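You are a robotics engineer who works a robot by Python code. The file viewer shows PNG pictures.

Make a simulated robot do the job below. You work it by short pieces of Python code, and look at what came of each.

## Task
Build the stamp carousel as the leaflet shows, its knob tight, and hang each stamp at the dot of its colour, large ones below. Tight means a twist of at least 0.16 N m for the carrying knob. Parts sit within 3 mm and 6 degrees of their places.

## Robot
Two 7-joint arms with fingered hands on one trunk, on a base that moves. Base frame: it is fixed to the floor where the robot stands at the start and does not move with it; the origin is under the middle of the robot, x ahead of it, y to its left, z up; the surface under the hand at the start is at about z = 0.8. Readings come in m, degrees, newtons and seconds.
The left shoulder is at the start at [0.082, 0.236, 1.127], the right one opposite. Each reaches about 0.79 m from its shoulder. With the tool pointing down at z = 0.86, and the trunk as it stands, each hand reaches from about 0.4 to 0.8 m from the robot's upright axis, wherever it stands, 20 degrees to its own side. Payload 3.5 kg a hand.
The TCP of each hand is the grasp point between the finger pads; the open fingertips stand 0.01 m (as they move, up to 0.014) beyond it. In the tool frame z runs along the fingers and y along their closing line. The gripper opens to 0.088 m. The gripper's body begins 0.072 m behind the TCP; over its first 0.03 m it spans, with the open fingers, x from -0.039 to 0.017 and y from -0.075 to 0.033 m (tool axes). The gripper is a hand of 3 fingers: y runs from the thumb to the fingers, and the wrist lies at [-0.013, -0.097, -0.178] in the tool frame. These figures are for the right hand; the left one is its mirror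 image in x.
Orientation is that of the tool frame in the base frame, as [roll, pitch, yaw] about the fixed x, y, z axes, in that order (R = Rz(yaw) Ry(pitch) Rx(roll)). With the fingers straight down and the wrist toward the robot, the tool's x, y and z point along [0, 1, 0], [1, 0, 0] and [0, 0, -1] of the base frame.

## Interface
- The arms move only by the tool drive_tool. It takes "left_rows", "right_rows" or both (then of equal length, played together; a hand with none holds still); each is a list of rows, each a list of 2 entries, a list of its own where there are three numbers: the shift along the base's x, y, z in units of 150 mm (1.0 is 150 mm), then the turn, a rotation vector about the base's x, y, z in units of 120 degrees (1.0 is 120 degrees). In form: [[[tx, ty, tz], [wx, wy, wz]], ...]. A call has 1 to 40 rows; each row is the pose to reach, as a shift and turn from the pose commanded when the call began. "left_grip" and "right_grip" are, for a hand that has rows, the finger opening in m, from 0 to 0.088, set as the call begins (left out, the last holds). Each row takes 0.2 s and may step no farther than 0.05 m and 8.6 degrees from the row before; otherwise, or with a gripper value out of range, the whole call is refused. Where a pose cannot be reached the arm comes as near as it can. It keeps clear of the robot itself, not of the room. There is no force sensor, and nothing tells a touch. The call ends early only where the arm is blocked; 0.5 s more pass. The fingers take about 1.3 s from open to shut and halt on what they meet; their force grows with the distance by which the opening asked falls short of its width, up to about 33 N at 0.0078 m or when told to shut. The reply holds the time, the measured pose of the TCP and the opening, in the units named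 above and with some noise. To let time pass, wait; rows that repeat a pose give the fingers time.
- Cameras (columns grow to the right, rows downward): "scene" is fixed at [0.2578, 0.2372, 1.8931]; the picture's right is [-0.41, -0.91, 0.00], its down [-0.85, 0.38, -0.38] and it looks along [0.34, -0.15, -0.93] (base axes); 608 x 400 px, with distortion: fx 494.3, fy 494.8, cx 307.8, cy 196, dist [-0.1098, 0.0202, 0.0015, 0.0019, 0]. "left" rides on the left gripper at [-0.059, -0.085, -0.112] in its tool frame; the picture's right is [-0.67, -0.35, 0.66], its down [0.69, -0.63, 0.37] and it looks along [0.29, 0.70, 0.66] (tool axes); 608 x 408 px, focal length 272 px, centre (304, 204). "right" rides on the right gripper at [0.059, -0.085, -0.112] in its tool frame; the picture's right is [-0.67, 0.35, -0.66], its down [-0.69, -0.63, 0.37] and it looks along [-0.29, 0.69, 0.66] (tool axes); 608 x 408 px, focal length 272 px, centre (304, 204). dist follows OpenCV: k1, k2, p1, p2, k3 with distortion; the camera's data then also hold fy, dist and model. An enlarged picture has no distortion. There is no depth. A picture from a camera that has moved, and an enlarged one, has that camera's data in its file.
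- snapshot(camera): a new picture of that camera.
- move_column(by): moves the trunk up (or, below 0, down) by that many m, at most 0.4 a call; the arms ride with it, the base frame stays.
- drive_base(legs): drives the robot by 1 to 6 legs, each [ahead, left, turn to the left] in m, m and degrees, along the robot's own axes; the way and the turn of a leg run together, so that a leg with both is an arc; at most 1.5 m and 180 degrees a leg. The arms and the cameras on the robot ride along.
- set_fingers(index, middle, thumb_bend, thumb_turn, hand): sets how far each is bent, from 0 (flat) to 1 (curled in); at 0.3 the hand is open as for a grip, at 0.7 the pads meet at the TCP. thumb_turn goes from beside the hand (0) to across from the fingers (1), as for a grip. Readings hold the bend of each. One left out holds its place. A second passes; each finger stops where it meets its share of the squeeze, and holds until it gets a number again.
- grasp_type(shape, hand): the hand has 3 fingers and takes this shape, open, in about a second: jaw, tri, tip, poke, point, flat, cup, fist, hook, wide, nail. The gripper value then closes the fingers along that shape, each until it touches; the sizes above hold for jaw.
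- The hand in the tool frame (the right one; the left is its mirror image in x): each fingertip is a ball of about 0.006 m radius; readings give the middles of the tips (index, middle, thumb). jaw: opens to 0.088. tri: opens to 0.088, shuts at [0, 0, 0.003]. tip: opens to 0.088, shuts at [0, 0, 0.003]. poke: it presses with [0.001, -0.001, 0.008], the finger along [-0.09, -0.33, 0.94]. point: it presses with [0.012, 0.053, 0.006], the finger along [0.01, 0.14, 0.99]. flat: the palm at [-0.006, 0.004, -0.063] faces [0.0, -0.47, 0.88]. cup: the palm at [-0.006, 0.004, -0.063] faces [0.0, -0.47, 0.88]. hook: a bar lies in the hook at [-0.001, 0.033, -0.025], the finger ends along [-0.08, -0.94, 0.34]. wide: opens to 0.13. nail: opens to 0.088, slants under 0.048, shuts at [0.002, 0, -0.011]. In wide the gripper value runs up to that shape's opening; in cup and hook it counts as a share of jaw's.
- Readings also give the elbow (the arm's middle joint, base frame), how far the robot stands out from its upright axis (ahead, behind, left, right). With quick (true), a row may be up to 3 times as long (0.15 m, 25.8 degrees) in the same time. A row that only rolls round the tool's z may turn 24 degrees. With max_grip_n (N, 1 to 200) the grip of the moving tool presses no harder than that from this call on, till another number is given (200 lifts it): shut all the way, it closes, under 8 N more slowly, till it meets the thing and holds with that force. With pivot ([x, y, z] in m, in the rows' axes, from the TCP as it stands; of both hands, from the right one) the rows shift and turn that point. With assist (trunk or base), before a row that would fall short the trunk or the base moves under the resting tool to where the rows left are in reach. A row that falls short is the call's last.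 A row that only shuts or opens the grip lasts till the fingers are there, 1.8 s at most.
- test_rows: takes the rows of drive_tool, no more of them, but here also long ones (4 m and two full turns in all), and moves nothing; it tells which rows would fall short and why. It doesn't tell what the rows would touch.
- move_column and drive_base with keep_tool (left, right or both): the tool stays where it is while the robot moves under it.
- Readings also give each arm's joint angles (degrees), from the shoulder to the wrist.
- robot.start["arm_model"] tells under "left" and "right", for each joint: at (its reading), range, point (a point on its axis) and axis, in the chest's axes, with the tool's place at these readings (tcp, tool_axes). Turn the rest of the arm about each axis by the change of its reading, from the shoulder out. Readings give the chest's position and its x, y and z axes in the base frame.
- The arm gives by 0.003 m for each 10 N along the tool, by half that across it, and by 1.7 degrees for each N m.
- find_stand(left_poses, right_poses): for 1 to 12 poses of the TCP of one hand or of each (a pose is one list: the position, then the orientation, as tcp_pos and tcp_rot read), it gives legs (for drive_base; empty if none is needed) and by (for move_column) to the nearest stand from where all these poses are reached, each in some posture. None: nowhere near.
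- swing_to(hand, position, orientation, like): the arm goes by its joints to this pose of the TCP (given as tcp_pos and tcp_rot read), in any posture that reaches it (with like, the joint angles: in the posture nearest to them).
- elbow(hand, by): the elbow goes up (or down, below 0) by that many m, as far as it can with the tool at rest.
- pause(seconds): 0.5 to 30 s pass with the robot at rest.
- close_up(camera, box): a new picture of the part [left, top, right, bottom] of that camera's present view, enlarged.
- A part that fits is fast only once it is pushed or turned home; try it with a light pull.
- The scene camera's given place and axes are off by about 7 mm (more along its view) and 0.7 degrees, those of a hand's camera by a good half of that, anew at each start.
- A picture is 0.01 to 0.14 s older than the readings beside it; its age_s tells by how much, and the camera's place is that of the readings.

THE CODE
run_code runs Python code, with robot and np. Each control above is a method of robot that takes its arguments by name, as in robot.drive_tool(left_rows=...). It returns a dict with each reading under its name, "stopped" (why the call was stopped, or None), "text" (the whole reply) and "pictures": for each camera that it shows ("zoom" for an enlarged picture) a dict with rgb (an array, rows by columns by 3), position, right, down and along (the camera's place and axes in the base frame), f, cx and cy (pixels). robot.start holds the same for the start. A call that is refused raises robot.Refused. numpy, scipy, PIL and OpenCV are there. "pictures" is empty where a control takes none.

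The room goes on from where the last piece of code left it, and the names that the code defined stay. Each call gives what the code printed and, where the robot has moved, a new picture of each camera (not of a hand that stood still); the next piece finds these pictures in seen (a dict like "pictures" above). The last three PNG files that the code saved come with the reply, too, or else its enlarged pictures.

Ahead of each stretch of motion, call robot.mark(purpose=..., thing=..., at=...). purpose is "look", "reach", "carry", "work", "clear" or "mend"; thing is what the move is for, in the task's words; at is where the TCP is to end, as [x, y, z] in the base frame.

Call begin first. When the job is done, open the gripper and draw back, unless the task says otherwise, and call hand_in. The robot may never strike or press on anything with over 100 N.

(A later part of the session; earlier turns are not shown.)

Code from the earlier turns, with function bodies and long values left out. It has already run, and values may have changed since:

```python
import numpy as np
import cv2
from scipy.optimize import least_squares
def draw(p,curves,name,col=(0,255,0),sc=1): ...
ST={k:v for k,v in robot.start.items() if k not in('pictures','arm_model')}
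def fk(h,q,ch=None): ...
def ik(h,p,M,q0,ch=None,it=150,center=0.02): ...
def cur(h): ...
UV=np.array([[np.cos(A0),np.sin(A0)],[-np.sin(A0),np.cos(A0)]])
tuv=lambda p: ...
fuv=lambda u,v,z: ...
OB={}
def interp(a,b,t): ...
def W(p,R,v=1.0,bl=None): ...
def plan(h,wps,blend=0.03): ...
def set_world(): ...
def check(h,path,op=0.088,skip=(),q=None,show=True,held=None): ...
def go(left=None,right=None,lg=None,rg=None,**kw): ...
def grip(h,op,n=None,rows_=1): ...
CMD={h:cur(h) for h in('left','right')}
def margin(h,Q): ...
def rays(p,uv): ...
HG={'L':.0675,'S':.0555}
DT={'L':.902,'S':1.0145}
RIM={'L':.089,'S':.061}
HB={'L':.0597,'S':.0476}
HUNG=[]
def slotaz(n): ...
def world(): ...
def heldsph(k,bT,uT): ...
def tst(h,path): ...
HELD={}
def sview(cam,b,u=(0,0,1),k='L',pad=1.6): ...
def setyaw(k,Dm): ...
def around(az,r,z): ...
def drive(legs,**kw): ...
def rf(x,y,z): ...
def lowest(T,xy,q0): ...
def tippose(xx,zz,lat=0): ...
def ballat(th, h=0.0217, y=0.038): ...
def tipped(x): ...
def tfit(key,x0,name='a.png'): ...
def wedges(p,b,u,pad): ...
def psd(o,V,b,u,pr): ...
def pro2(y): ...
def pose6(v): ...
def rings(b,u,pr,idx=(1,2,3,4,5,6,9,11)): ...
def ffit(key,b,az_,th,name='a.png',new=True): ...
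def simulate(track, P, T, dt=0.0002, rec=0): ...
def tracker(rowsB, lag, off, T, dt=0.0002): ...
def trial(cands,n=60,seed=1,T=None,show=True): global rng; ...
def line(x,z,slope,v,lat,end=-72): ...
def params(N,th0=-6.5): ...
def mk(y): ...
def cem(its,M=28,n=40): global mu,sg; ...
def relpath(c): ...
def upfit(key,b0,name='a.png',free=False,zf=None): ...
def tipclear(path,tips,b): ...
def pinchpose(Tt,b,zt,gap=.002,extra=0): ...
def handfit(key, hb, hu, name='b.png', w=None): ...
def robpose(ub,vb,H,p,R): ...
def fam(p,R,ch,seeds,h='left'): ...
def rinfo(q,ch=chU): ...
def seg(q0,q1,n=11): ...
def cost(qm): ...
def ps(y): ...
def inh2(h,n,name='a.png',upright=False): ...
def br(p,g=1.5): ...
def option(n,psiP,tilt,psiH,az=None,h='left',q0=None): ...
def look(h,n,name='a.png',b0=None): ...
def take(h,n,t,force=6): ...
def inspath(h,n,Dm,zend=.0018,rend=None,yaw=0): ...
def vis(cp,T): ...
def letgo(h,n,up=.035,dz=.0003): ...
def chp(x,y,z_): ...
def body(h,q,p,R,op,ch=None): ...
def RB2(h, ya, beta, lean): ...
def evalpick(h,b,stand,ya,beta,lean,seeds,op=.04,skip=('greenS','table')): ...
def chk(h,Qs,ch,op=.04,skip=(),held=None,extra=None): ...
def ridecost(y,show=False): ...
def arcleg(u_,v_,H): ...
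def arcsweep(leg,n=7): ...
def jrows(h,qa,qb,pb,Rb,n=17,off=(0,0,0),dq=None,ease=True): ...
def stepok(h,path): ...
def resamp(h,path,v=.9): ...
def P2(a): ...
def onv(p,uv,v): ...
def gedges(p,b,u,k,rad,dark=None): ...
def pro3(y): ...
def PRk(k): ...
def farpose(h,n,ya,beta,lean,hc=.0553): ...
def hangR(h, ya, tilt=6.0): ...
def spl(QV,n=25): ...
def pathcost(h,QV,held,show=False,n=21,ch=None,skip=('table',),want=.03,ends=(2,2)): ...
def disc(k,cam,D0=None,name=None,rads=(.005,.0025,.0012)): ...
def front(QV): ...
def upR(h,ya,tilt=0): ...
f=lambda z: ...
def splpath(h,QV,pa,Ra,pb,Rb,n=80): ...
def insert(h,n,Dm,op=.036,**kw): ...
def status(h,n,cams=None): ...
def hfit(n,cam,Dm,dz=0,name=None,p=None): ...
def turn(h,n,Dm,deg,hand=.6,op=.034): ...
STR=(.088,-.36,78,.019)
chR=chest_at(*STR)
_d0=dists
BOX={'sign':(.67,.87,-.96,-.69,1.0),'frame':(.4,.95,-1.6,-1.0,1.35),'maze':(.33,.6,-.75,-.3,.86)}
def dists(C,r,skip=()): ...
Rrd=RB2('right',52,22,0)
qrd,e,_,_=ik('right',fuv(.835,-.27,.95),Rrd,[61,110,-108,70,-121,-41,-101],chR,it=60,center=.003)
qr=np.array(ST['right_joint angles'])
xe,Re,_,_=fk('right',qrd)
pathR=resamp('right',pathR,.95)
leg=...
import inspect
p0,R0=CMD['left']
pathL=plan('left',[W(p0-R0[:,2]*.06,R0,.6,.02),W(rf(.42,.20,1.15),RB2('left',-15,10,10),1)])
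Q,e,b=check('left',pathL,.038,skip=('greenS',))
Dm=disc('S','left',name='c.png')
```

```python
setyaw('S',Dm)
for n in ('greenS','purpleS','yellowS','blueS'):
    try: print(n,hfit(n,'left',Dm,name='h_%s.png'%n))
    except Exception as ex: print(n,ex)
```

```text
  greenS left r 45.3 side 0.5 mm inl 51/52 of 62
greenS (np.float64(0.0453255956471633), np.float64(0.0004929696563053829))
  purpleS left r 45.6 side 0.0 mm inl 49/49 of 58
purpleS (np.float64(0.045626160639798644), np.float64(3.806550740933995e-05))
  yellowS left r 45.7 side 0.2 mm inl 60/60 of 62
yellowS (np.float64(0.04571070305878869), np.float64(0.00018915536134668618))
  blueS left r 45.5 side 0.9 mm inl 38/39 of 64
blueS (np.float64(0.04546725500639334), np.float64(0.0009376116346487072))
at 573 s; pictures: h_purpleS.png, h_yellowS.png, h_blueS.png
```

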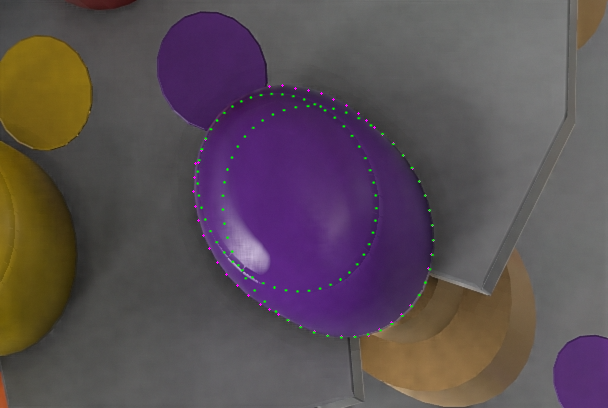

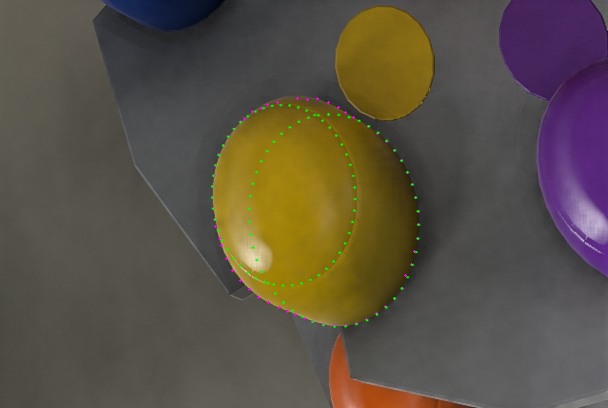

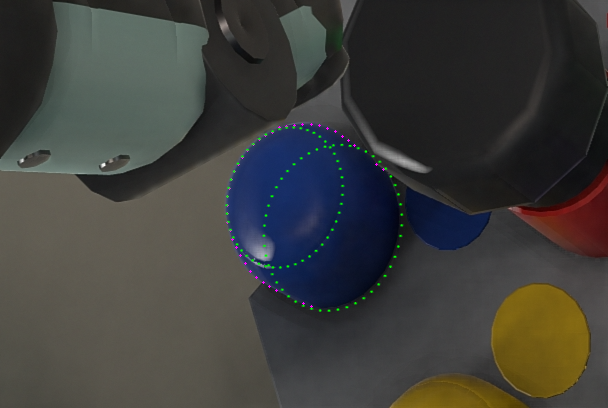

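```python
leg=arcleg(.088,-.36,78); print(leg)
arcsweep(leg,9)
print(ST['trunk travel left (down, up)'], ST['stands out'])
```

```text
[np.float64(-0.2135785351081701), np.float64(-0.7626856853002298), np.float64(122.8)]
[-0.001  0.229] -29 base vmax 0.542 umax 0.302 chest umax 0.231 [('knob', (0.1, 0, 0)), ('maze', (0.451, 0, 0))]
[-0.061  0.151] -14 base vmax 0.419 umax 0.213 chest umax 0.164 [('lwall', (0.12, 0, 18)), ('maze', (0.314, 0, 0))]
[-0.098  0.059] 1 base vmax 0.274 umax 0.136 chest umax 0.109 [('lwall', (0.142, 0, 18)), ('maze', (0.17, 0, 0))]
[-0.11  -0.039] 17 base vmax 0.228 umax 0.170 chest umax 0.118 [('lwall', (0.2, 0, 18)), ('maze', (0.08, 0, 2))]
[-0.095 -0.136] 32 base vmax 0.164 umax 0.211 chest umax 0.137 [('lwall', (0.29, 0, 18)), ('maze', (0.075, 0, 2))]
[-0.055 -0.227] 47 base vmax 0.085 umax 0.255 chest umax 0.165 [('purpleS', (0.386, 0, 16)), ('maze', (0.076, 0, 2))]
[ 0.007 -0.303] 63 base vmax -0.002 umax 0.300 chest umax 0.213 [('purpleS', (0.417, 0, 16)), ('tray', (0.1, 0, 2))]
[ 0.088 -0.36 ] 78 base vmax -0.091 umax 0.341 chest umax 0.285 [('purpleS', (0.443, 0, 16)), ('bwall', (0.089, 0, 11))]
[-0.181, 0.274] [0.452, 0.264, 0.472, 0.758]
at 573 s; pictures: none, as the robot has not moved
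```

```python
robot.mark(purpose='reach',thing='small white stamp',at=list(map(float,fuv(.835,-.27,.95))))
r=drive([leg]); print(r['stopped']); print(r['text'])
print(tuv(cur('right')[0]),tuv(cur('left')[0]),ST['right_joint angles'],ST['left_joint angles'])
```

```text
578.8 base u,v [ 0.0884 -0.3569] H 77.6 [0.452, 0.258, 0.471, 0.758]
None
t: 578.8
left_tcp_pos: [0.0155, 0.0962, 1.1491]
left_tcp_rot: [170.0, 9.8, -162.7]
left_opening: 0.0382
left_shape: jaw
left_bend: [0.53, 0.53, 0.52, 1.0]
left_fingertips: [[-0.0047, 0.026, 0.0028], [0.0091, 0.0251, 0.0026], [0.0015, -0.0267, 0.0023]]
left_joint angles: [154.6, 73.4, -103.5, 130.3, -130.9, 126.8, -95.5]
left_elbow: [-0.2638, 0.0349, 1.3365]
right_tcp_pos: [0.6938, -0.5351, 0.9491]
right_tcp_rot: [158.0, 0.0, 141.8]
right_opening: 0.0393
right_shape: jaw
right_bend: [0.52, 0.52, 0.52, 1.0]
right_fingertips: [[0.0049, 0.0245, 0.0032], [-0.0088, 0.026, 0.0026], [-0.0007, -0.0264, 0.0032]]
right_joint angles: [59.3, 135.6, -115.0, 86.3, -119.8, -55.9, -104.1]
right_elbow: [0.3761, -0.6204, 1.2494]
trunk travel left (down, up): [-0.18, 0.275]
robot x, y, heading: [-0.039, -0.3656, 57.6]
stands out: [0.452, 0.258, 0.471, 0.758]
chest position: [-0.0209, -0.3398, 1.1001]
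chest axes: [[0.5224, 0.829, -0.1999], [-0.8458, 0.5334, 0.0017], [0.1081, 0.1682, 0.9798]]
cut short: leg 1
[ 0.835  -0.2655  0.9491] [-0.0183  0.0957  1.1491] [59.3, 135.6, -115.0, 86.3, -119.8, -55.9, -104.1] [154.6, 73.4, -103.5, 130.3, -130.9, 126.8, -95.5]
at 579 s; pictures: scene, right, left
```

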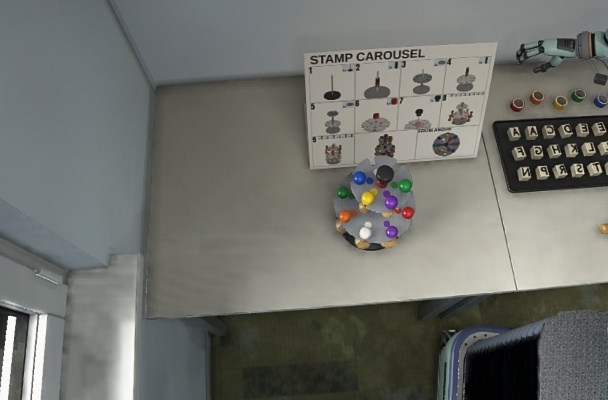

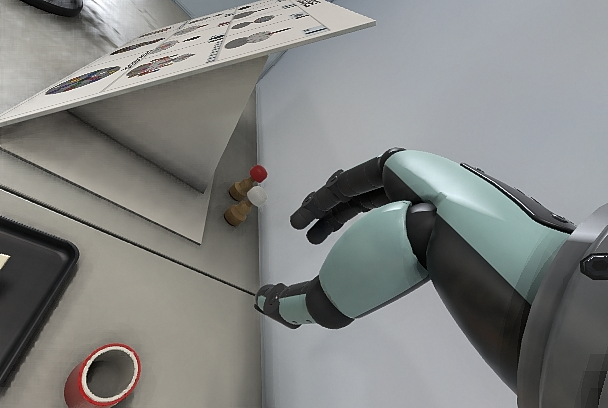

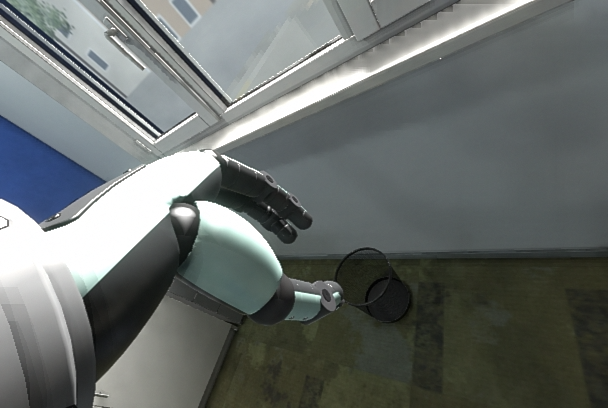

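```python
p=robot.close_up(camera='scene',box=[400,270,608,400])['pictures']['zoom']
from PIL import Image
Image.fromarray(p['rgb']).save('z1.png')
print(OB['whiteS'],tuv(OB['whiteS']),OB['redS'],tuv(OB['redS']))
look('right','whiteS','a.png'); look('right','redS','b.png')
print(tuv(OB['whiteS']),tuv(OB['redS']))
```

```text
[ 0.8167 -0.3738  0.8   ] [ 0.8953 -0.072   0.8   ] [ 0.8389 -0.3213  0.8   ] [ 0.8982 -0.015   0.8   ]
whiteS foot [ 0.8182 -0.3718  0.8   ] up [0. 0. 1.] n 162 inl 0.61
foot [ 0.8183 -0.3719  0.7993] inl 0.60 178 head in tool [  3.1 155.4 163.4]
redS foot [ 0.8405 -0.3192  0.8   ] up [0. 0. 1.] n 177 inl 0.67
foot [ 0.8411 -0.3191  0.7994] inl 0.38 149 head in tool [ 17.9 206.9 184.2]
[ 0.8962 -0.0696  0.8   ] [ 0.8995 -0.0122  0.8   ]
at 579 s; pictures: z1.png, a.png, b.png
```

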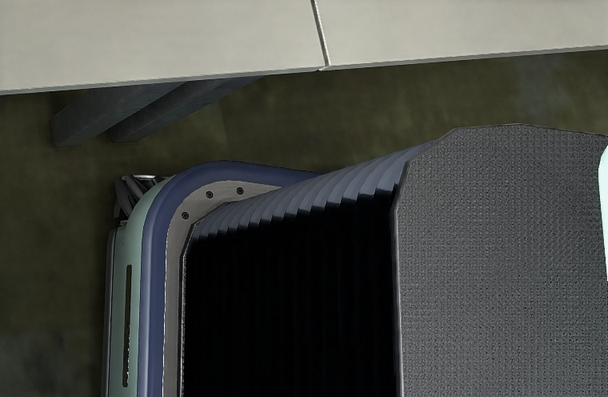

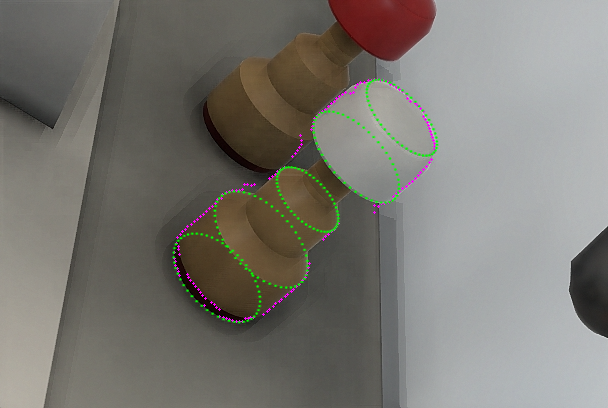

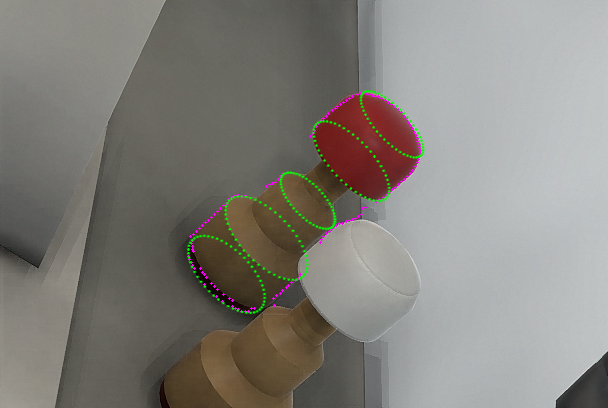

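```python
set_world(); world()
qn=np.array(ST['right_joint angles'])
def evp(h,n,ya,beta,lean,op=.046,q0=None,hc=.0548,dp=(0,0,0)):
    p,R=farpose(h,n,ya,beta,lean,hc); p=p+dp; q,e,ea,P=ik(h,p,R,qn if q0 is None else q0,it=80,center=.002)
    C,r=body(h,q,p,R,op); dd=dists(C,r,(n,)); b=sorted([(round(float(d.min()),3),k,int(d.argmin())) for k,d in dd.items()])[:4]
    return e,np.round(q),round(margin(h,q[None]).min()),b
for ya in (46,52,58,64):
    for beta in (10,14,18,22):
        for lean in (0,):
            e,q,m,b=evp('right','whiteS',ya,beta,lean)
            print(ya,beta,lean,'%.4f'%e,q,m,b)
```

```text
46 10 0 0.0000 [  72.  101. -110.   60. -161.  -30.  -68.] 3 [(0.01, 'leaflet', 16), (0.01, 'redS', 0), (0.024, 'bwall', 11), (0.037, 'redS_f', 0)]
46 14 0 0.0000 [  59.  103.  -97.   62. -153.  -28.  -78.] 11 [(0.01, 'redS', 0), (0.013, 'leaflet', 16), (0.026, 'bwall', 11), (0.039, 'redS_f', 0)]
46 18 0 0.0000 [  59.  103. -100.   64. -135.  -28.  -94.] 29 [(0.011, 'redS', 0), (0.017, 'leaflet', 16), (0.029, 'bwall', 11), (0.041, 'redS_f', 0)]
46 22 0 0.0000 [  61.  103. -104.   66. -119.  -30. -108.] 43 [(0.011, 'redS', 0), (0.021, 'leaflet', 16), (0.03, 'bwall', 4), (0.039, 'table', 2)]
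52 10 0 0.0000 [  62.  100.  -98.   54. -161.  -39.  -69.] 3 [(0.009, 'redS', 0), (0.019, 'leaflet', 16), (0.021, 'bwall', 11), (0.037, 'redS_f', 0)]
52 14 0 0.0000 [  59.  101.  -98.   56. -149.  -37.  -79.] 15 [(0.01, 'redS', 0), (0.023, 'bwall', 11), (0.024, 'leaflet', 16), (0.039, 'redS_f', 0)]
52 18 0 0.0000 [  59.  101. -101.   58. -136.  -38.  -91.] 28 [(0.01, 'redS', 0), (0.025, 'bwall', 11), (0.03, 'leaflet', 16), (0.041, 'redS_f', 0)]
52 22 0 0.0000 [  60.  101. -105.   59. -122.  -40. -101.] 42 [(0.011, 'redS', 0), (0.027, 'bwall', 11), (0.035, 'leaflet', 16), (0.039, 'table', 2)]
58 10 0 0.0000 [  60.   97.  -97.   47. -156.  -49.  -71.] 8 [(0.009, 'redS', 0), (0.019, 'bwall', 11), (0.031, 'leaflet', 16), (0.037, 'redS_f', 0)]
58 14 0 0.0000 [  59.   98. -100.   49. -146.  -48.  -79.] 18 [(0.01, 'redS', 0), (0.02, 'bwall', 11), (0.037, 'leaflet', 16), (0.039, 'redS_f', 0)]
58 18 0 0.0000 [  59.   98. -103.   50. -134.  -49.  -88.] 30 [(0.01, 'redS', 0), (0.022, 'bwall', 11), (0.041, 'redS_f', 0), (0.041, 'table', 2)]
58 22 0 0.0000 [  59.   98. -107.   51. -123.  -51.  -95.] 40 [(0.011, 'redS', 0), (0.023, 'bwall', 11), (0.039, 'table', 2), (0.043, 'redS_f', 0)]
64 10 0 0.0000 [  60.   93.  -99.   38. -151.  -60.  -72.] 13 [(0.01, 'bwall', 15), (0.01, 'redS', 0), (0.037, 'redS_f', 1), (0.041, 'leaflet', 22)]
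64 14 0 0.0000 [  59.   93. -102.   40. -141.  -60.  -78.] 23 [(0.01, 'redS', 0), (0.011, 'bwall', 15), (0.039, 'redS_f', 1), (0.043, 'table', 2)]
64 18 0 0.0000 [  58.   94. -105.   41. -131.  -61.  -84.] 33 [(0.011, 'redS', 0), (0.012, 'bwall', 15), (0.041, 'redS_f', 1), (0.041, 'table', 2)]
64 22 0 0.0000 [  58.   93. -108.   41. -121.  -63.  -90.] 39 [(0.012, 'redS', 0), (0.013, 'bwall', 15), (0.039, 'table', 2), (0.043, 'redS_f', 1)]
at 579 s; pictures: none, as the robot has not moved
```

```python
pg,Rg=farpose('right','whiteS',54,18,0,.0548)
dU=fuv(1,0,0)-fuv(0,0,0); dV=fuv(0,1,0)-fuv(0,0,0)
path=plan('right',[W(pg-.012*dU-.075*dV+[0,0,.036],RB2('right',54,21,0),1,.03),W(pg+[0,0,.022],Rg,.6)])
Q,e,b=check('right',path,.046)
Q2,e2,b2=check('right',[(pg+[0,0,z],Rg) for z in (.022,.011,0)],.046,skip=('whiteS',),q=Q[-1])
print(tuv(pg))
```

```text
right rows 8 ikerr 0.0000 0.0 q end [  60.  103.  -99.   57. -142.  -41.  -85.] max step 7.0
  q min [  56.  103. -114.   57. -142.  -55. -105.] max [  60.  134.  -99.   86. -119.  -41.  -85.]
  clear [('whiteS', (0.009, 7, 2)), ('redS', (0.019, 7, 0)), ('bwall', (0.024, 7, 11)), ('leaflet', (0.025, 7, 16)), ('whiteS_f', (0.045, 7, 2))]
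right rows 3 ikerr 0.0000 0.0 q end [  57.  100.  -99.   56. -137.  -41.  -89.] max step 3.0
  q min [  57.  100.  -99.   56. -142.  -41.  -89.] max [  60.  103.  -99.   57. -137.  -41.  -85.]
  clear [('redS', (0.01, 2, 0)), ('bwall', (0.024, 0, 11)), ('leaflet', (0.025, 0, 16)), ('redS_f', (0.041, 2, 0)), ('table', (0.041, 2, 2))]
[ 0.895  -0.0702  0.8577]
at 579 s; pictures: none, as the robot has not moved
```

```python
robot.mark(purpose='reach',thing='small white stamp',at=list(map(float,pg)))
r=go(right=path,rg=.046,max_grip_n=6)
t=look('right','whiteS','a.png'); print(tuv(OB['whiteS']))
```

```text
right t 580.9 at [ 0.8171 -0.3717  0.8787] err mm [ 0.1  0.3 -1. ] deg [ 0.28  0.04 -0.  ] open 0.0443 q [60.9, 103.4, -100.8, 57.7, -139.9, -41.7, -86.1]
whiteS foot [ 0.8178 -0.3718  0.8   ] up [0. 0. 1.] n 118 inl 0.86
foot [ 0.8183 -0.3717  0.7992] inl 0.59 156 head in tool [-1.1 -6.5 22.1]
[ 0.8961 -0.0694  0.8   ]
at 581 s; pictures: scene, right, a.png
```

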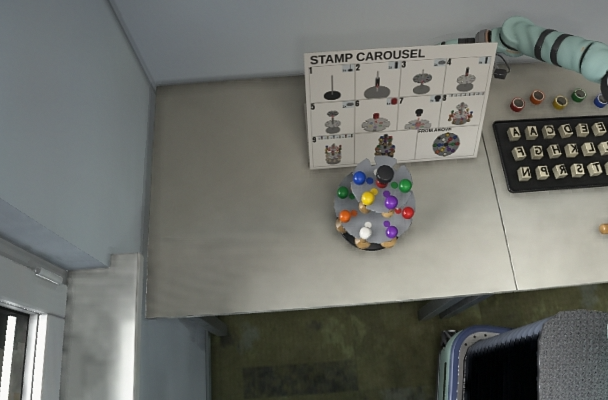

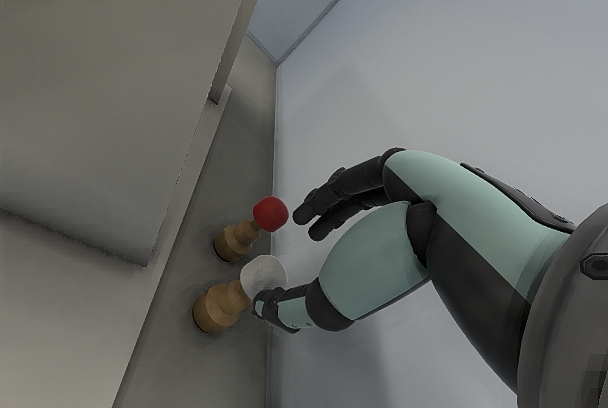

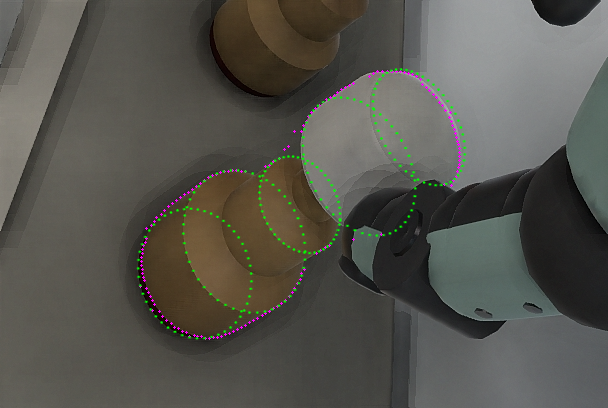

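```python
def freefit(h,n,name='a.png',wz=0):
    k=n[-1]; b=np.array(OB[n],float); u=np.array([0,0,1.]); p=sview(h,b,u,k,1.5); pr=PRk(k)
    for rad,fs in ((.003,1.),(.002,.4),(.0012,.2),(.001,.2)):
        e=gedges(p,b,u,k,rad); o,V=rays(p,e)
        s=least_squares(lambda y:np.r_[psd(o,V,y,u,pr)*1000,np.full(30,(y[2]-.7995)*wz)],b,x_scale=[.001]*3,loss='cauchy',f_scale=fs,max_nfev=40); b=s.x
    q=dict(p); q['rgb']=(255*np.clip(p['rgb']/255*1.3,0,1)).astype(np.uint8)
    for a in e: cv2.circle(q['rgb'],(int(a[0]),int(a[1])),1,(255,0,255),-1)
    draw(q,rings(b,u,pr,(1,4,6,9,12)),name); x,R=cur(h); t=(b+[0,0,HG[k]+.001]-x)@R
    print('free foot',np.round(b,4),'inl %.2f'%np.mean(np.abs(s.fun[:len(e)])<.3),len(e),'head in tool',np.round(t*1000,1)); return b,t
for i in range(2): b,t=freefit('right','whiteS','a.png')
b_,t_=freefit('right','redS','b.png'); print(HG,HB)
```

```text
free foot [ 0.8199 -0.3708  0.7972] inl 0.73 154 head in tool [-1.8 -5.6 24.5]
free foot [ 0.8198 -0.3709  0.7972] inl 0.70 159 head in tool [-1.8 -5.6 24.4]
free foot [ 0.845  -0.3158  0.7953] inl 0.72 148 head in tool [10.2 50.2 44.9]
{'L': 0.0675, 'S': 0.0555} {'L': 0.0597, 'S': 0.0476}
at 581 s; pictures: a.png, b.png
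```

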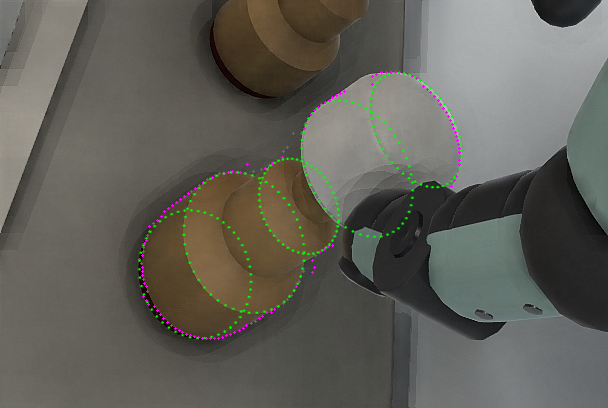

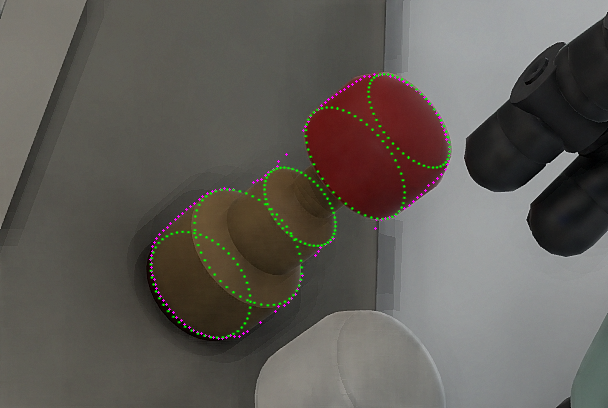

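```python
p0,R0=CMD['right']; d=np.array([-1.6,-5.8,24.0])/1000-np.array([-.0009,.0005,.0035])
pg=p0+R0@d; print(R0@d*1000)
path=plan('right',[W(pg,R0,.35)])
r=go(right=path,rg=.040,max_grip_n=6)
t=look('right','whiteS','a.png'); b,t2=freefit('right','whiteS','b.png')
```

```text
[  0.768   -0.1338 -21.4435]
right t 581.7 at [ 0.8174 -0.3726  0.8583] err mm [-0.4 -0.4  0.1] deg [ 0.22 -0.04 -0.  ] open 0.0402 q [57.5, 100.8, -100.3, 56.2, -134.7, -42.0, -90.3]
whiteS foot [ 0.8188 -0.3727  0.8   ] up [0. 0. 1.] n 105 inl 0.87
foot [ 0.8192 -0.3726  0.7991] inl 0.65 151 head in tool [-1.4  0.2  2.9]
free foot [ 0.8199 -0.3722  0.7984] inl 0.81 149 head in tool [-1.8  0.6  3.8]
at 582 s; pictures: scene, right, a.png, b.png
```

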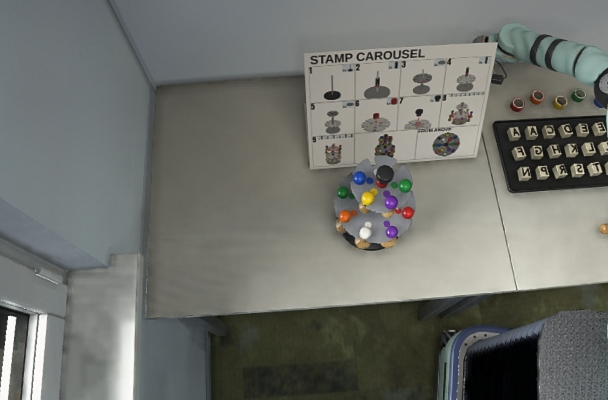

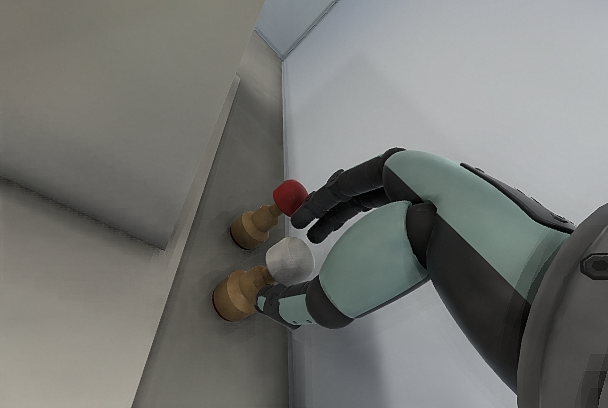

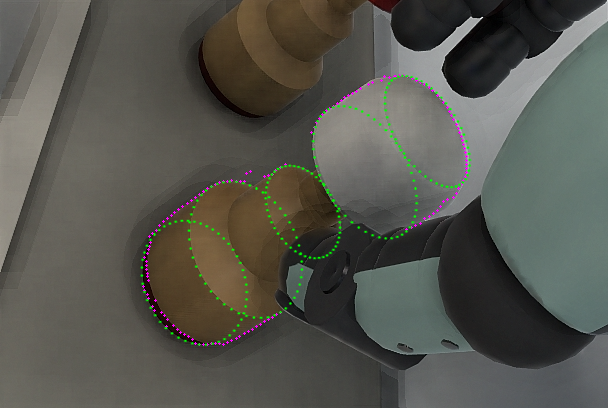

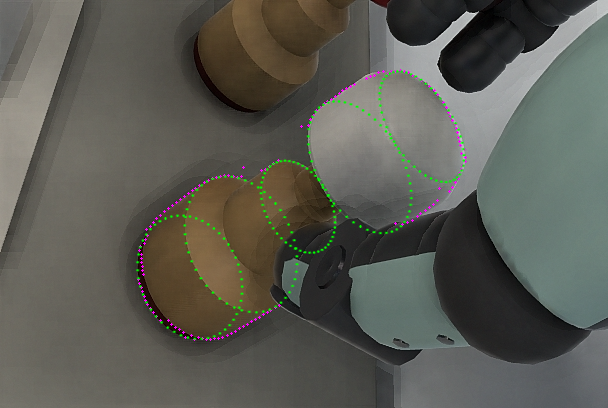

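```python
p0,R0=CMD['right']
r=go(right=[(p0+R0@np.array([-.0009,0,.0003]),R0)],rg=.034,max_grip_n=6)
t=look('right','whiteS','a.png'); b,t2=freefit('right','whiteS','b.png'); print(ST['right_fingertips'])
```

```text
right t 582.8 at [ 0.8194 -0.3735  0.8584] err mm [ 0.9 -0.9  0.5] deg [ 0.22 -0.04 -0.1 ] open 0.0336 q [57.5, 100.6, -100.3, 55.6, -134.7, -42.4, -89.9]
whiteS foot [ 0.8201 -0.373   0.8   ] up [0. 0. 1.] n 105 inl 0.90
foot [ 0.8205 -0.3728  0.7992] inl 0.70 151 head in tool [-0.5  0.3  2.9]
free foot [ 0.8211 -0.3725  0.7985] inl 0.77 151 head in tool [-0.8  0.7  3.8]
[[0.0043, 0.0221, 0.0032], [-0.0088, 0.0225, 0.0024], [-0.0005, -0.0236, 0.003]]
at 583 s; pictures: scene, right, a.png, b.png
```

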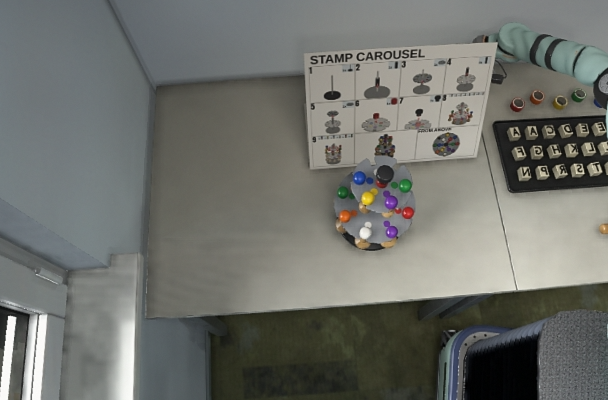

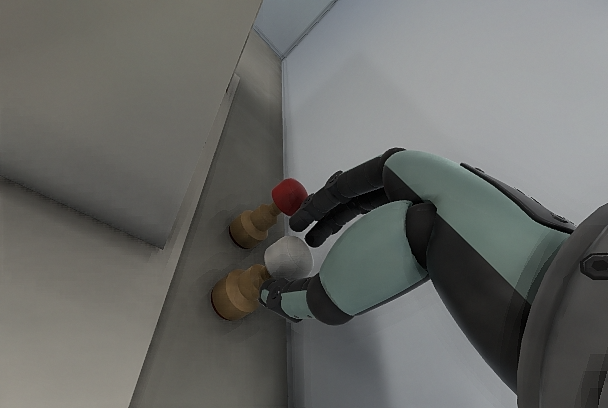

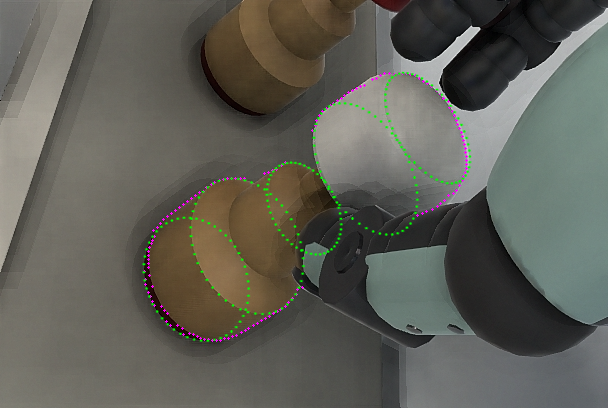

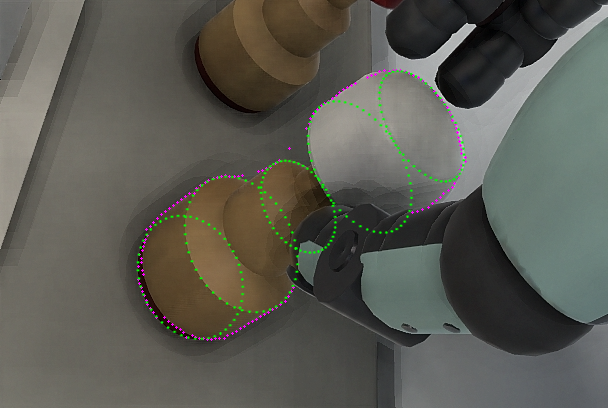

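```python
grip('right',0.0,6)
n='whiteS'; h='right'; OBW=OB.pop(n); set_world(); x,R=cur(h); uT=R[2].copy(); c=np.array([-.0007,0,.0036])-uT*.001; HELD[h]=(c-uT*HG['S'],uT)
inh2(h,n,'b.png'); print(HELD[h])
```

```text
right t 583.9 at [ 0.8194 -0.3735  0.8583] err mm [ 0.9 -0.9  0.4] deg [ 0.22 -0.04 -0.1 ] open 0.0216 q [57.5, 100.6, -100.3, 55.6, -134.7, -42.4, -89.9]
[[0.0043, 0.016, 0.0036], [-0.0088, 0.0161, 0.0037], [-0.0004, -0.0167, 0.0022]] [0.61, 0.61, 0.6, 1.0]
  head in tool mm [-0.2  0.8  3.4] lean 1.7 foot [ 0.8221 -0.3714  0.7999] inl 0.80 128
(array([-0.0011, -0.0151,  0.0565]), array([ 0.0168,  0.2875, -0.9576]))
at 584 s; pictures: scene, right, b.png
```

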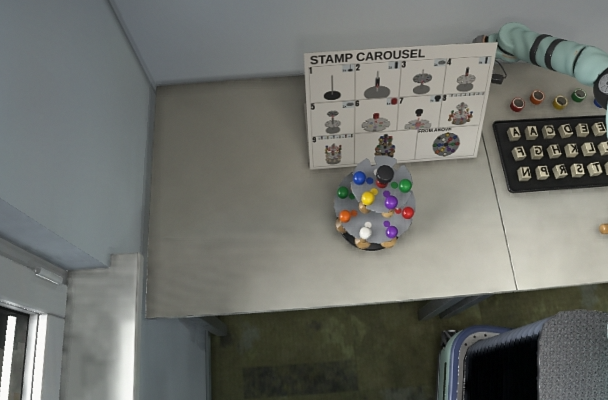

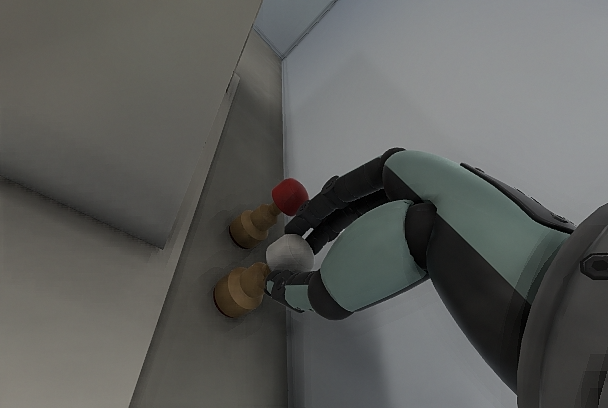

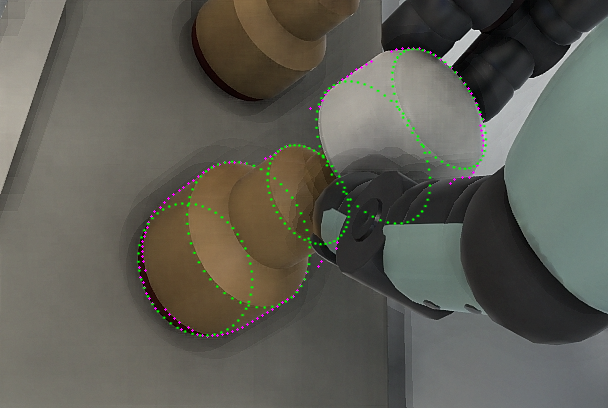

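```python
DmS=disc('S','scene',name='c.png'); print(DmS, slotaz('whiteS'), slotaz('redS'), RIM, DT)
```

```text
{'purple': 34, 'green': 37, 'white': 15, 'blue': 36, 'yellow': 24} inl 0.80 centre [ 0.5448 -0.0462  1.0152] yaw 174.6 normal [-0.0016 -0.0014  1.    ] tilt 0.12
(array([ 0.5448, -0.0462,  1.0152]), array([[-0.9955, -0.0947, -0.0016],
       [ 0.0947, -0.9955, -0.0014],
       [-0.0015, -0.0015,  1.    ]])) 354.44504410717195 294.44504410717195 {'L': 0.089, 'S': 0.061} {'L': 0.902, 'S': 1.0145}
at 584 s; pictures: c.png
```

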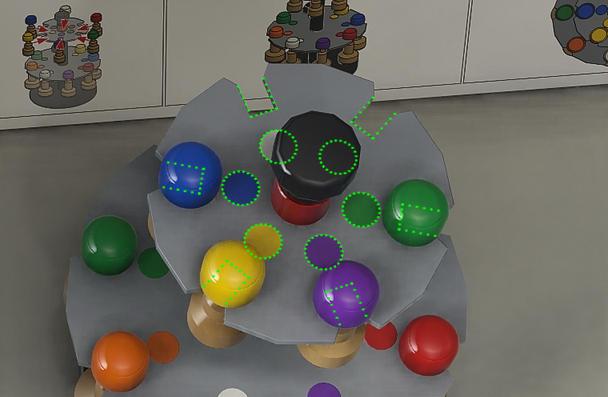

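```python
def heldfor(beta,c=np.array([-.0003,.0005,.0035])):
    uT=np.array([0,np.sin(np.radians(beta)),-np.cos(np.radians(beta))]); return (c-uT*HG['S'],uT)
def evhang(h,n,ya,tilt,held,q0,op=.036,show=True):
    H0=HELD[h]; HELD[h]=held; R=hangR(h,ya,tilt); HELD[h]=H0; pT=held[0]+held[1]*HB['S']; az=slotaz(n); out=[]; q=np.array(q0,float); qs=[]
    for r_,z_,o_ in ((.083,.006,.022),(.0453,.003,.022),(.0453,.003,op)):
        p=around(az,r_,DT['S']+z_)-R@pT; q,e,ea,P=ik(h,p,R,q,it=80,center=.002); C,r=body(h,q,p,R,o_); dd=dists(C,r,('small',)); qs.append(q)
        out.append(sorted([(round(float(d.min()),3),k,int(d.argmin())) for k,d in dd.items()])[:2])
    if show: print(ya,tilt,'%.4f'%e,np.round(qs[0]),np.round(qs[1]),round(margin(h,np.array(qs)).min()),out[0],out[2])
    return qs
for ya in (40,48,56,64,72):
    for tilt in (0,6):
        evhang('right','whiteS',ya,tilt,heldfor(10),[127,91,-120,97,-91,37,-160])
```

```text
40 0 0.0000 [ 129.   86. -121.   97. -123.   56. -130.] [ 127.   86. -116.  104. -130.   63. -125.] 26 [(0.034, 'knob', 10), (0.046, 'collar', 5)] [(0.004, 'knob', 5), (0.014, 'collar', 5)]
40 6 0.0000 [ 129.   83. -121.   91. -113.   59. -140.] [ 128.   84. -116.   99. -120.   64. -133.] 26 [(0.038, 'knob', 8), (0.048, 'collar', 5)] [(0.004, 'knob', 5), (0.014, 'collar', 2)]
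48 0 0.0000 [ 128.   88. -120.   96. -116.   49. -140.] [ 126.   88. -115.  104. -124.   55. -133.] 27 [(0.038, 'knob', 10), (0.049, 'collar', 5)] [(0.009, 'knob', 5), (0.017, 'blueS', 0)]
48 6 0.0000 [ 127.   85. -119.   90. -106.   54. -150.] [ 127.   86. -115.   98. -114.   59. -142.] 22 [(0.042, 'knob', 10), (0.05, 'blueS', 3)] [(0.008, 'knob', 5), (0.017, 'blueS', 0)]
56 0 0.0000 [ 126.   89. -118.   94. -106.   44. -153.] [ 124.   90. -114.  102. -116.   49. -144.] 19 [(0.043, 'knob', 10), (0.048, 'blueS', 3)] [(0.013, 'knob', 5), (0.014, 'blueS', 0)]
56 6 0.0000 [ 125.   86. -116.   88.  -98.   51. -163.] [ 125.   87. -113.   97. -107.   54. -154.] 9 [(0.045, 'knob', 10), (0.047, 'blueS', 3)] [(0.012, 'knob', 5), (0.014, 'blueS', 0)]
64 0 0.0000 [ 122.   90. -114.   91.  -94.   41. -170.] [ 122.   92. -112.  100. -105.   44. -158.] 2 [(0.045, 'blueS', 3), (0.048, 'knob', 10)] [(0.011, 'blueS', 0), (0.018, 'knob', 5)]
64 6 0.0000 [ 129.   86. -122.   89.  -90.   45. -171.] [ 126.   88. -116.   94.  -97.   49. -166.] 1 [(0.045, 'blueS', 3), (0.049, 'knob', 10)] [(0.01, 'blueS', 0), (0.016, 'knob', 5)]
72 0 0.0036 [ 134.   90. -131.   94.  -88.   32. -171.] [ 130.   91. -123.   98.  -91.   36. -171.] 1 [(0.043, 'blueS', 0), (0.052, 'knob', 10)] [(0.008, 'blueS', 0), (0.021, 'knob', 6)]
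72 6 0.0050 [ 135.   87. -131.   93.  -89.   38. -171.] [ 137.   86. -131.   96.  -88.   39. -171.] 1 [(0.042, 'blueS', 3), (0.053, 'knob', 10)] [(0.007, 'blueS', 0), (0.02, 'knob', 5)]
at 584 s; pictures: none, as the robot has not moved
```

```python
from scipy.optimize import minimize
import time
def carryplan(h,n,ya,tilt,held,qh0,back=.09,seedmid=None,rh=.088,maxfev=900):
    p0,R0=CMD[h]; qn=np.array(ST[h+'_joint angles'])
    pe=p0+[0,0,.022]-back*dV-.006*dU; qe,e,ea,P=ik(h,pe,R0,qn,it=60,center=.002)
    H0=HELD[h]; HELD[h]=held; Rh=hangR(h,ya,tilt); HELD[h]=H0; pT=held[0]+held[1]*HB['S']
    ph=around(slotaz(n),rh,DT['S']+.008)-Rh@pT; qh,e2,ea2,P=ik(h,ph,Rh,np.array(qh0,float),it=80,center=.002)
    print('qe',np.round(qe),'qh',np.round(qh),e,e2)
    m0=np.array([qe+(qh-qe)*f for f in (1/3,2/3)]) if seedmid is None else np.array(seedmid,float)
    f=lambda y:pathcost(h,[qe,y[:7],y[7:],qh],held,skip=(),want=.035)
    t0=time.time(); s=minimize(f,m0.ravel(),method='Powell',options=dict(maxfev=maxfev,xtol=.5,ftol=1e-3)); QV=[qe,s.x[:7],s.x[7:],qh]; print(time.time()-t0,np.round(QV))
    pathcost(h,QV,held,show=True,skip=(),want=.035); return QV,pe,R0,ph,Rh
held=heldfor(12)
p0,R0=CMD['right']
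# seeds from task-space guesses
qn=np.array(ST['right_joint angles'])
for pm,Rm in ((fuv(.84,-.21,.97),RB2('right',54,15,0)),(fuv(.74,-.16,1.09),RB2('right',54,12,0)),(fuv(.65,-.03,1.09),RB2('right',54,8,0))):
    for s_ in (qn,np.array([126,89,-118,94,-106,44,-153.])):
        q,e,ea,P=ik('right',pm,Rm,s_,it=80,center=.002); print(np.round(q),'%.4f %.1f'%(e,ea))
```

```text
[  50.  133.  -96.   85. -138.  -47.  -87.] 0.0000 0.0
[  32.  133.  -87.   85. -122.  -52.  -94.] 0.0000 0.0
[  46.  146.  -71.   96. -163.  -46.  -53.] 0.0289 3.6
[  77.  146.  -76.  121.  -89.   33. -171.] 0.0581 12.0
[  23.  146.  -42.  106. -163.  -27.  -47.] 0.0336 7.3
[  65.  131.  -51.  116.  -88.   49. -171.] 0.0091 1.6
at 584 s; pictures: none, as the robot has not moved
```

```python
QV,pe,Re,ph,Rh=carryplan('right','whiteS',54,3,held,[126,89,-118,94,-106,44,-153],seedmid=[[70,120,-105,85,-135,-25,-90],[105,110,-110,100,-125,20,-120]],maxfev=1500)
```

```text
qe [  48.  112. -100.   65. -123.  -50.  -97.] qh [ 123.   89. -114.   92. -108.   48. -153.] 1.4605615170409347e-08 4.207380775880331e-08
13.884854793548584 [[  48.  112. -100.   65. -123.  -50.  -97.]
 [  66.  134. -112.   87. -126.  -25.  -95.]
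 [ 106.  111. -110.  100. -107.   19. -120.]
 [ 123.   89. -114.   92. -108.   48. -153.]]
cost 202.6 rows 17.4 tilt 31 (np.float64(-0.025), 'leaflet', 11, 11) margin 13.0
[[0.89, -0.16, 0.88], [0.9, -0.21, 0.92], [0.9, -0.25, 0.95], [0.89, -0.24, 0.95], [0.87, -0.18, 0.94], [0.82, -0.07, 0.95], [0.76, 0.02, 0.97], [0.69, 0.09, 1.0], [0.65, 0.13, 1.02], [0.62, 0.15, 1.03], [0.61, 0.16, 1.03]]
at 584 s; pictures: none, as the robot has not moved
```

```python
rng=np.random.default_rng(1)
def cands(h,box,yas,betas,seeds,held,N=150):
    out=[]
    for i in range(N):
        p=fuv(*[rng.uniform(*b) for b in box]); R=RB2(h,rng.uniform(*yas),rng.uniform(*betas),rng.uniform(-12,12))
        s_=np.array(seeds[rng.integers(len(seeds))],float)+rng.normal(0,12,7); q,e,ea,P=ik(h,p,R,s_,it=40,center=.002)
        if e>.003 or ea>2 or margin(h,q[None]).min()<6: continue
        C,r=body(h,q,p,R,.02); hs=heldsph('S',*held); C=np.r_[C,p+hs[0]@R.T]; r=np.r_[r,hs[1]]
        if min(d.min() for d in dists(C,r,()).values())>.03: out.append(q)
    return out
qe,qh=QV[0],QV[-1]; sd=[qe,qh,(qe+qh)/2,[70,125,-105,90,-135,-20,-90],[110,110,-115,105,-120,25,-125]]
t0=time.time()
A=cands('right',((.74,.88),(-.28,-.17),(.93,1.06)),(30,80),(0,25),sd,held,250)
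B=cands('right',((.58,.72),(-.16,.04),(.98,1.10)),(20,80),(-5,25),sd,held,250)
print(len(A),len(B),time.time()-t0)
res=[]
for i in range(1200):
    a,b_=A[rng.integers(len(A))],B[rng.integers(len(B))]; res.append((pathcost('right',[qe,a,b_,qh],held,skip=(),want=.035),a,b_))
res.sort(key=lambda a:a[0]); print([round(a[0],1) for a in res[:8]],time.time()-t0)
for a in res[:3]: print(np.round(a[1]),np.round(a[2])); pathcost('right',[qe,a[1],a[2],qh],held,show=True,skip=(),want=.035)
```

```text
68 53 3.8911666870117188
[np.float64(11.7), np.float64(11.7), np.float64(12.3), np.float64(13.7), np.float64(14.1), np.float64(15.0), np.float64(15.0), np.float64(15.0)] 31.651024103164673
[  53.  136. -110.   79. -118.  -82.  -96.] [  36.  134.  -57.  103. -157.  -43.  -61.]
cost 11.7 rows 19.1 tilt 30 (np.float64(0.023), 'tray', 1, 27) margin 4.0
[[0.89, -0.16, 0.88], [0.86, -0.24, 0.95], [0.8, -0.27, 1.0], [0.75, -0.22, 1.02], [0.71, -0.14, 1.01], [0.67, -0.05, 1.02], [0.65, 0.03, 1.04], [0.67, 0.08, 1.07], [0.68, 0.12, 1.06], [0.66, 0.16, 1.03], [0.61, 0.16, 1.03]]
[  53.  136. -110.   79. -118.  -82.  -96.] [  36.  134.  -57.  103. -157.  -43.  -61.]
cost 11.7 rows 19.1 tilt 30 (np.float64(0.023), 'tray', 1, 27) margin 4.0
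[[0.89, -0.16, 0.88], [0.86, -0.24, 0.95], [0.8, -0.27, 1.0], [0.75, -0.22, 1.02], [0.71, -0.14, 1.01], [0.67, -0.05, 1.02], [0.65, 0.03, 1.04], [0.67, 0.08, 1.07], [0.68, 0.12, 1.06], [0.66, 0.16, 1.03], [0.61, 0.16, 1.03]]
[  68.  127. -105.   71. -143.  -61.  -84.] [  93.  130.  -67.  123. -109.   84. -156.]
cost 12.3 rows 20.9 tilt 35 (np.float64(0.008), 'small', 19, 29) margin 8.0
[[0.89, -0.16, 0.88], [0.87, -0.18, 0.95], [0.86, -0.18, 1.01], [0.87, -0.13, 1.08], [0.86, -0.1, 1.16], [0.8, -0.08, 1.16], [0.7, -0.08, 1.11], [0.62, -0.08, 1.08], [0.59, -0.03, 1.05], [0.59, 0.06, 1.03], [0.61, 0.16, 1.03]]
at 584 s; pictures: none, as the robot has not moved
```

```python
best=[]
seen_=[]
for a in res[:12]:
    key=tuple(np.round(np.r_[a[1],a[2]]))
    if key in seen_: continue
    seen_.append(key)
    if len(seen_)>5: break
    f=lambda y:pathcost('right',[qe,y[:7],y[7:],qh],held,skip=(),want=.035,n=25)
    s=minimize(f,np.r_[a[1],a[2]],method='L-BFGS-B',options=dict(maxfun=700,eps=.3))
    QV_=[qe,s.x[:7],s.x[7:],qh]; print(np.round(s.x)); pathcost('right',QV_,held,show=True,skip=(),want=.035,n=25); best.append((s.fun,QV_))
best.sort(key=lambda a:a[0])
```

```text
[  54.  131. -109.   79. -119.  -82.  -92.   32.  134.  -64.  106. -152.  -44.  -67.]
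cost 8.0 rows 16.0 tilt 20 (np.float64(0.02), 'tray', 1, 27) margin 9.0
[[0.89, -0.16, 0.88], [0.85, -0.21, 0.93], [0.81, -0.24, 0.97], [0.76, -0.24, 0.98], [0.72, -0.2, 0.98], [0.68, -0.15, 0.97], [0.66, -0.09, 0.96], [0.65, -0.03, 0.96], [0.67, 0.02, 0.98], [0.68, 0.06, 0.99], [0.68, 0.11, 0.99], [0.65, 0.14, 0.99], [0.61, 0.16, 1.03]]
[  68.  122. -105.   67. -143.  -61.  -83.   94.  131.  -68.  118. -112.   81. -156.]
cost 10.1 rows 20.4 tilt 35 (np.float64(0.017), 'small', 23, 28) margin 10.0
[[0.89, -0.16, 0.88], [0.87, -0.16, 0.93], [0.87, -0.17, 0.97], [0.87, -0.14, 1.02], [0.89, -0.1, 1.1], [0.88, -0.09, 1.16], [0.84, -0.08, 1.17], [0.77, -0.08, 1.15], [0.69, -0.08, 1.11], [0.64, -0.06, 1.08], [0.62, -0.0, 1.06], [0.61, 0.08, 1.04], [0.61, 0.16, 1.03]]
[  54.  123.  -93.   65. -148.  -64.  -60.  100.  130.  -74.  124. -124.   79. -150.]
cost 10.3 rows 19.9 tilt 34 (np.float64(0.016), 'small', 23, 28) margin 9.0
[[0.89, -0.16, 0.88], [0.87, -0.18, 0.92], [0.86, -0.19, 0.96], [0.86, -0.17, 1.01], [0.87, -0.11, 1.08], [0.86, -0.07, 1.15], [0.83, -0.07, 1.18], [0.78, -0.07, 1.16], [0.71, -0.08, 1.11], [0.65, -0.06, 1.08], [0.62, -0.0, 1.06], [0.61, 0.08, 1.04], [0.61, 0.16, 1.03]]
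[  56.  127.  -97.   65. -146.  -73.  -55.   93.  125.  -69.  115. -115.   81. -157.]
cost 11.0 rows 21.5 tilt 36 (np.float64(0.016), 'small', 23, 28) margin 10.0
[[0.89, -0.16, 0.88], [0.87, -0.19, 0.93], [0.85, -0.22, 0.97], [0.85, -0.2, 1.02], [0.86, -0.14, 1.08], [0.87, -0.09, 1.15], [0.86, -0.07, 1.19], [0.8, -0.06, 1.16], [0.73, -0.06, 1.12], [0.66, -0.04, 1.08], [0.63, 0.01, 1.06], [0.61, 0.08, 1.04], [0.61, 0.16, 1.03]]
[  52.  131.  -97.   76. -123.  -99.  -73.   89.  116.  -87.  116. -153.   32. -122.]
cost 7.7 rows 15.7 tilt 23 (np.float64(0.022), 'small', 23, 29) margin 9.0
[[0.89, -0.16, 0.88], [0.84, -0.18, 0.95], [0.79, -0.21, 1.0], [0.75, -0.21, 1.02], [0.72, -0.18, 1.03], [0.71, -0.11, 1.02], [0.7, -0.04, 1.02], [0.69, 0.02, 1.02], [0.69, 0.05, 1.03], [0.67, 0.08, 1.03], [0.65, 0.1, 1.02], [0.63, 0.13, 1.02], [0.61, 0.16, 1.03]]
at 584 s; pictures: none, as the robot has not moved
```

```python
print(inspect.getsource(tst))
QV=best[0][1]; p0,R0=CMD['right']
def dense(a,b,n): return [interp(a,b,f) for f in np.linspace(0,1,n+1)[1:]]
pre=dense((p0,R0),(p0+[0,0,.010]-.004*dV,R0),4)+dense((p0+[0,0,.010]-.004*dV,R0),(pe,Re),12)
full=pre+splpath('right',QV,pe,Re,ph,Rh)[1:]
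path=resamp('right',full,.85); print(len(path),stepok('right',path))
hs=heldsph('S',*held)
Q,e,b=check('right',path,.022,held=hs,skip=('table',))
Q,e,b=check('right',path,.022,held=heldsph('S',*HELD['right']),skip=('table',))
print(np.round(Q)); print(np.round([tuv(p[0]) for p in path],3))
print(tst(right=path))
```

```text
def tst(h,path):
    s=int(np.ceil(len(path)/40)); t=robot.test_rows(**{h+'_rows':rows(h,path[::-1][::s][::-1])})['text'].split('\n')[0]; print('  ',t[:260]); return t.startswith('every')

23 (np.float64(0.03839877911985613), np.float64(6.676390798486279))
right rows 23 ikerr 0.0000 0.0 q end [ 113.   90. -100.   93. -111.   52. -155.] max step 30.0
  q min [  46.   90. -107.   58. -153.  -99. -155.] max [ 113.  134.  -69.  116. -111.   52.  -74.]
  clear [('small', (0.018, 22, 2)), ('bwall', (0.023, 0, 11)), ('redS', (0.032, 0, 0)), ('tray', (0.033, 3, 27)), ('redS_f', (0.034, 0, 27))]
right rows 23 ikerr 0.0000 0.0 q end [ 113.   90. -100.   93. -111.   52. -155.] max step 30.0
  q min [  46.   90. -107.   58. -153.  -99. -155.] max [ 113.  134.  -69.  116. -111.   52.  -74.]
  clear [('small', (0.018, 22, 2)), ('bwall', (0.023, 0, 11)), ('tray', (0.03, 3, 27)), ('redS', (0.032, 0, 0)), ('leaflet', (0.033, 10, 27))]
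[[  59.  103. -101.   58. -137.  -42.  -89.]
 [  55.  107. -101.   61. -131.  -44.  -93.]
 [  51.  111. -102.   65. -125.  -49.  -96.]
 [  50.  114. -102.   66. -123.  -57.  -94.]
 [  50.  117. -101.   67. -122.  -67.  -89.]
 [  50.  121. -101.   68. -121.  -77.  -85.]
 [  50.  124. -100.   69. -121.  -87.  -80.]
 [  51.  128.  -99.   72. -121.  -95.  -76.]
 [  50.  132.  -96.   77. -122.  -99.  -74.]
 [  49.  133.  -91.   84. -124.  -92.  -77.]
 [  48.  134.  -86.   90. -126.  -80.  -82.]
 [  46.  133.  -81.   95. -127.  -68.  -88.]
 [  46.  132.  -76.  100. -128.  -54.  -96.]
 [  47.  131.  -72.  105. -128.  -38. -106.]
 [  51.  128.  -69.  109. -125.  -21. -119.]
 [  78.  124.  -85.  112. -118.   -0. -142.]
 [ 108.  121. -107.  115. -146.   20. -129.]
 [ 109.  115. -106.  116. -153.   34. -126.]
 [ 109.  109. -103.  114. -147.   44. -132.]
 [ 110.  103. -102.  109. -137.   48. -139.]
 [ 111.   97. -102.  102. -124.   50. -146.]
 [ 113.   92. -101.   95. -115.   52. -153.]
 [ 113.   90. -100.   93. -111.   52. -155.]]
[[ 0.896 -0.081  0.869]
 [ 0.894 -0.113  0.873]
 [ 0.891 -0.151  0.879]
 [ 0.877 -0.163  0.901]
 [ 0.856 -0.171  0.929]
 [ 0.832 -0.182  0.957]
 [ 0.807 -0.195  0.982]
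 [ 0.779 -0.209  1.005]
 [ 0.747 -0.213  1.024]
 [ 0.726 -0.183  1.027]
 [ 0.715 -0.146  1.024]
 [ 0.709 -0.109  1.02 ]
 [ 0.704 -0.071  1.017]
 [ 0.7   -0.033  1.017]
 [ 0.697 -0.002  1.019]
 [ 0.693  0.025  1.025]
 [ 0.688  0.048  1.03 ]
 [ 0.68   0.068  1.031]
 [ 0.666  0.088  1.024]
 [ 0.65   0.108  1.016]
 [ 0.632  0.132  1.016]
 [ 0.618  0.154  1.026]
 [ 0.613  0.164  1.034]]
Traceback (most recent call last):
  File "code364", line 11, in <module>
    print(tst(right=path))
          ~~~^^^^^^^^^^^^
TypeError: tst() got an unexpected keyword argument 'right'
at 584 s; pictures: none, as the robot has not moved
```

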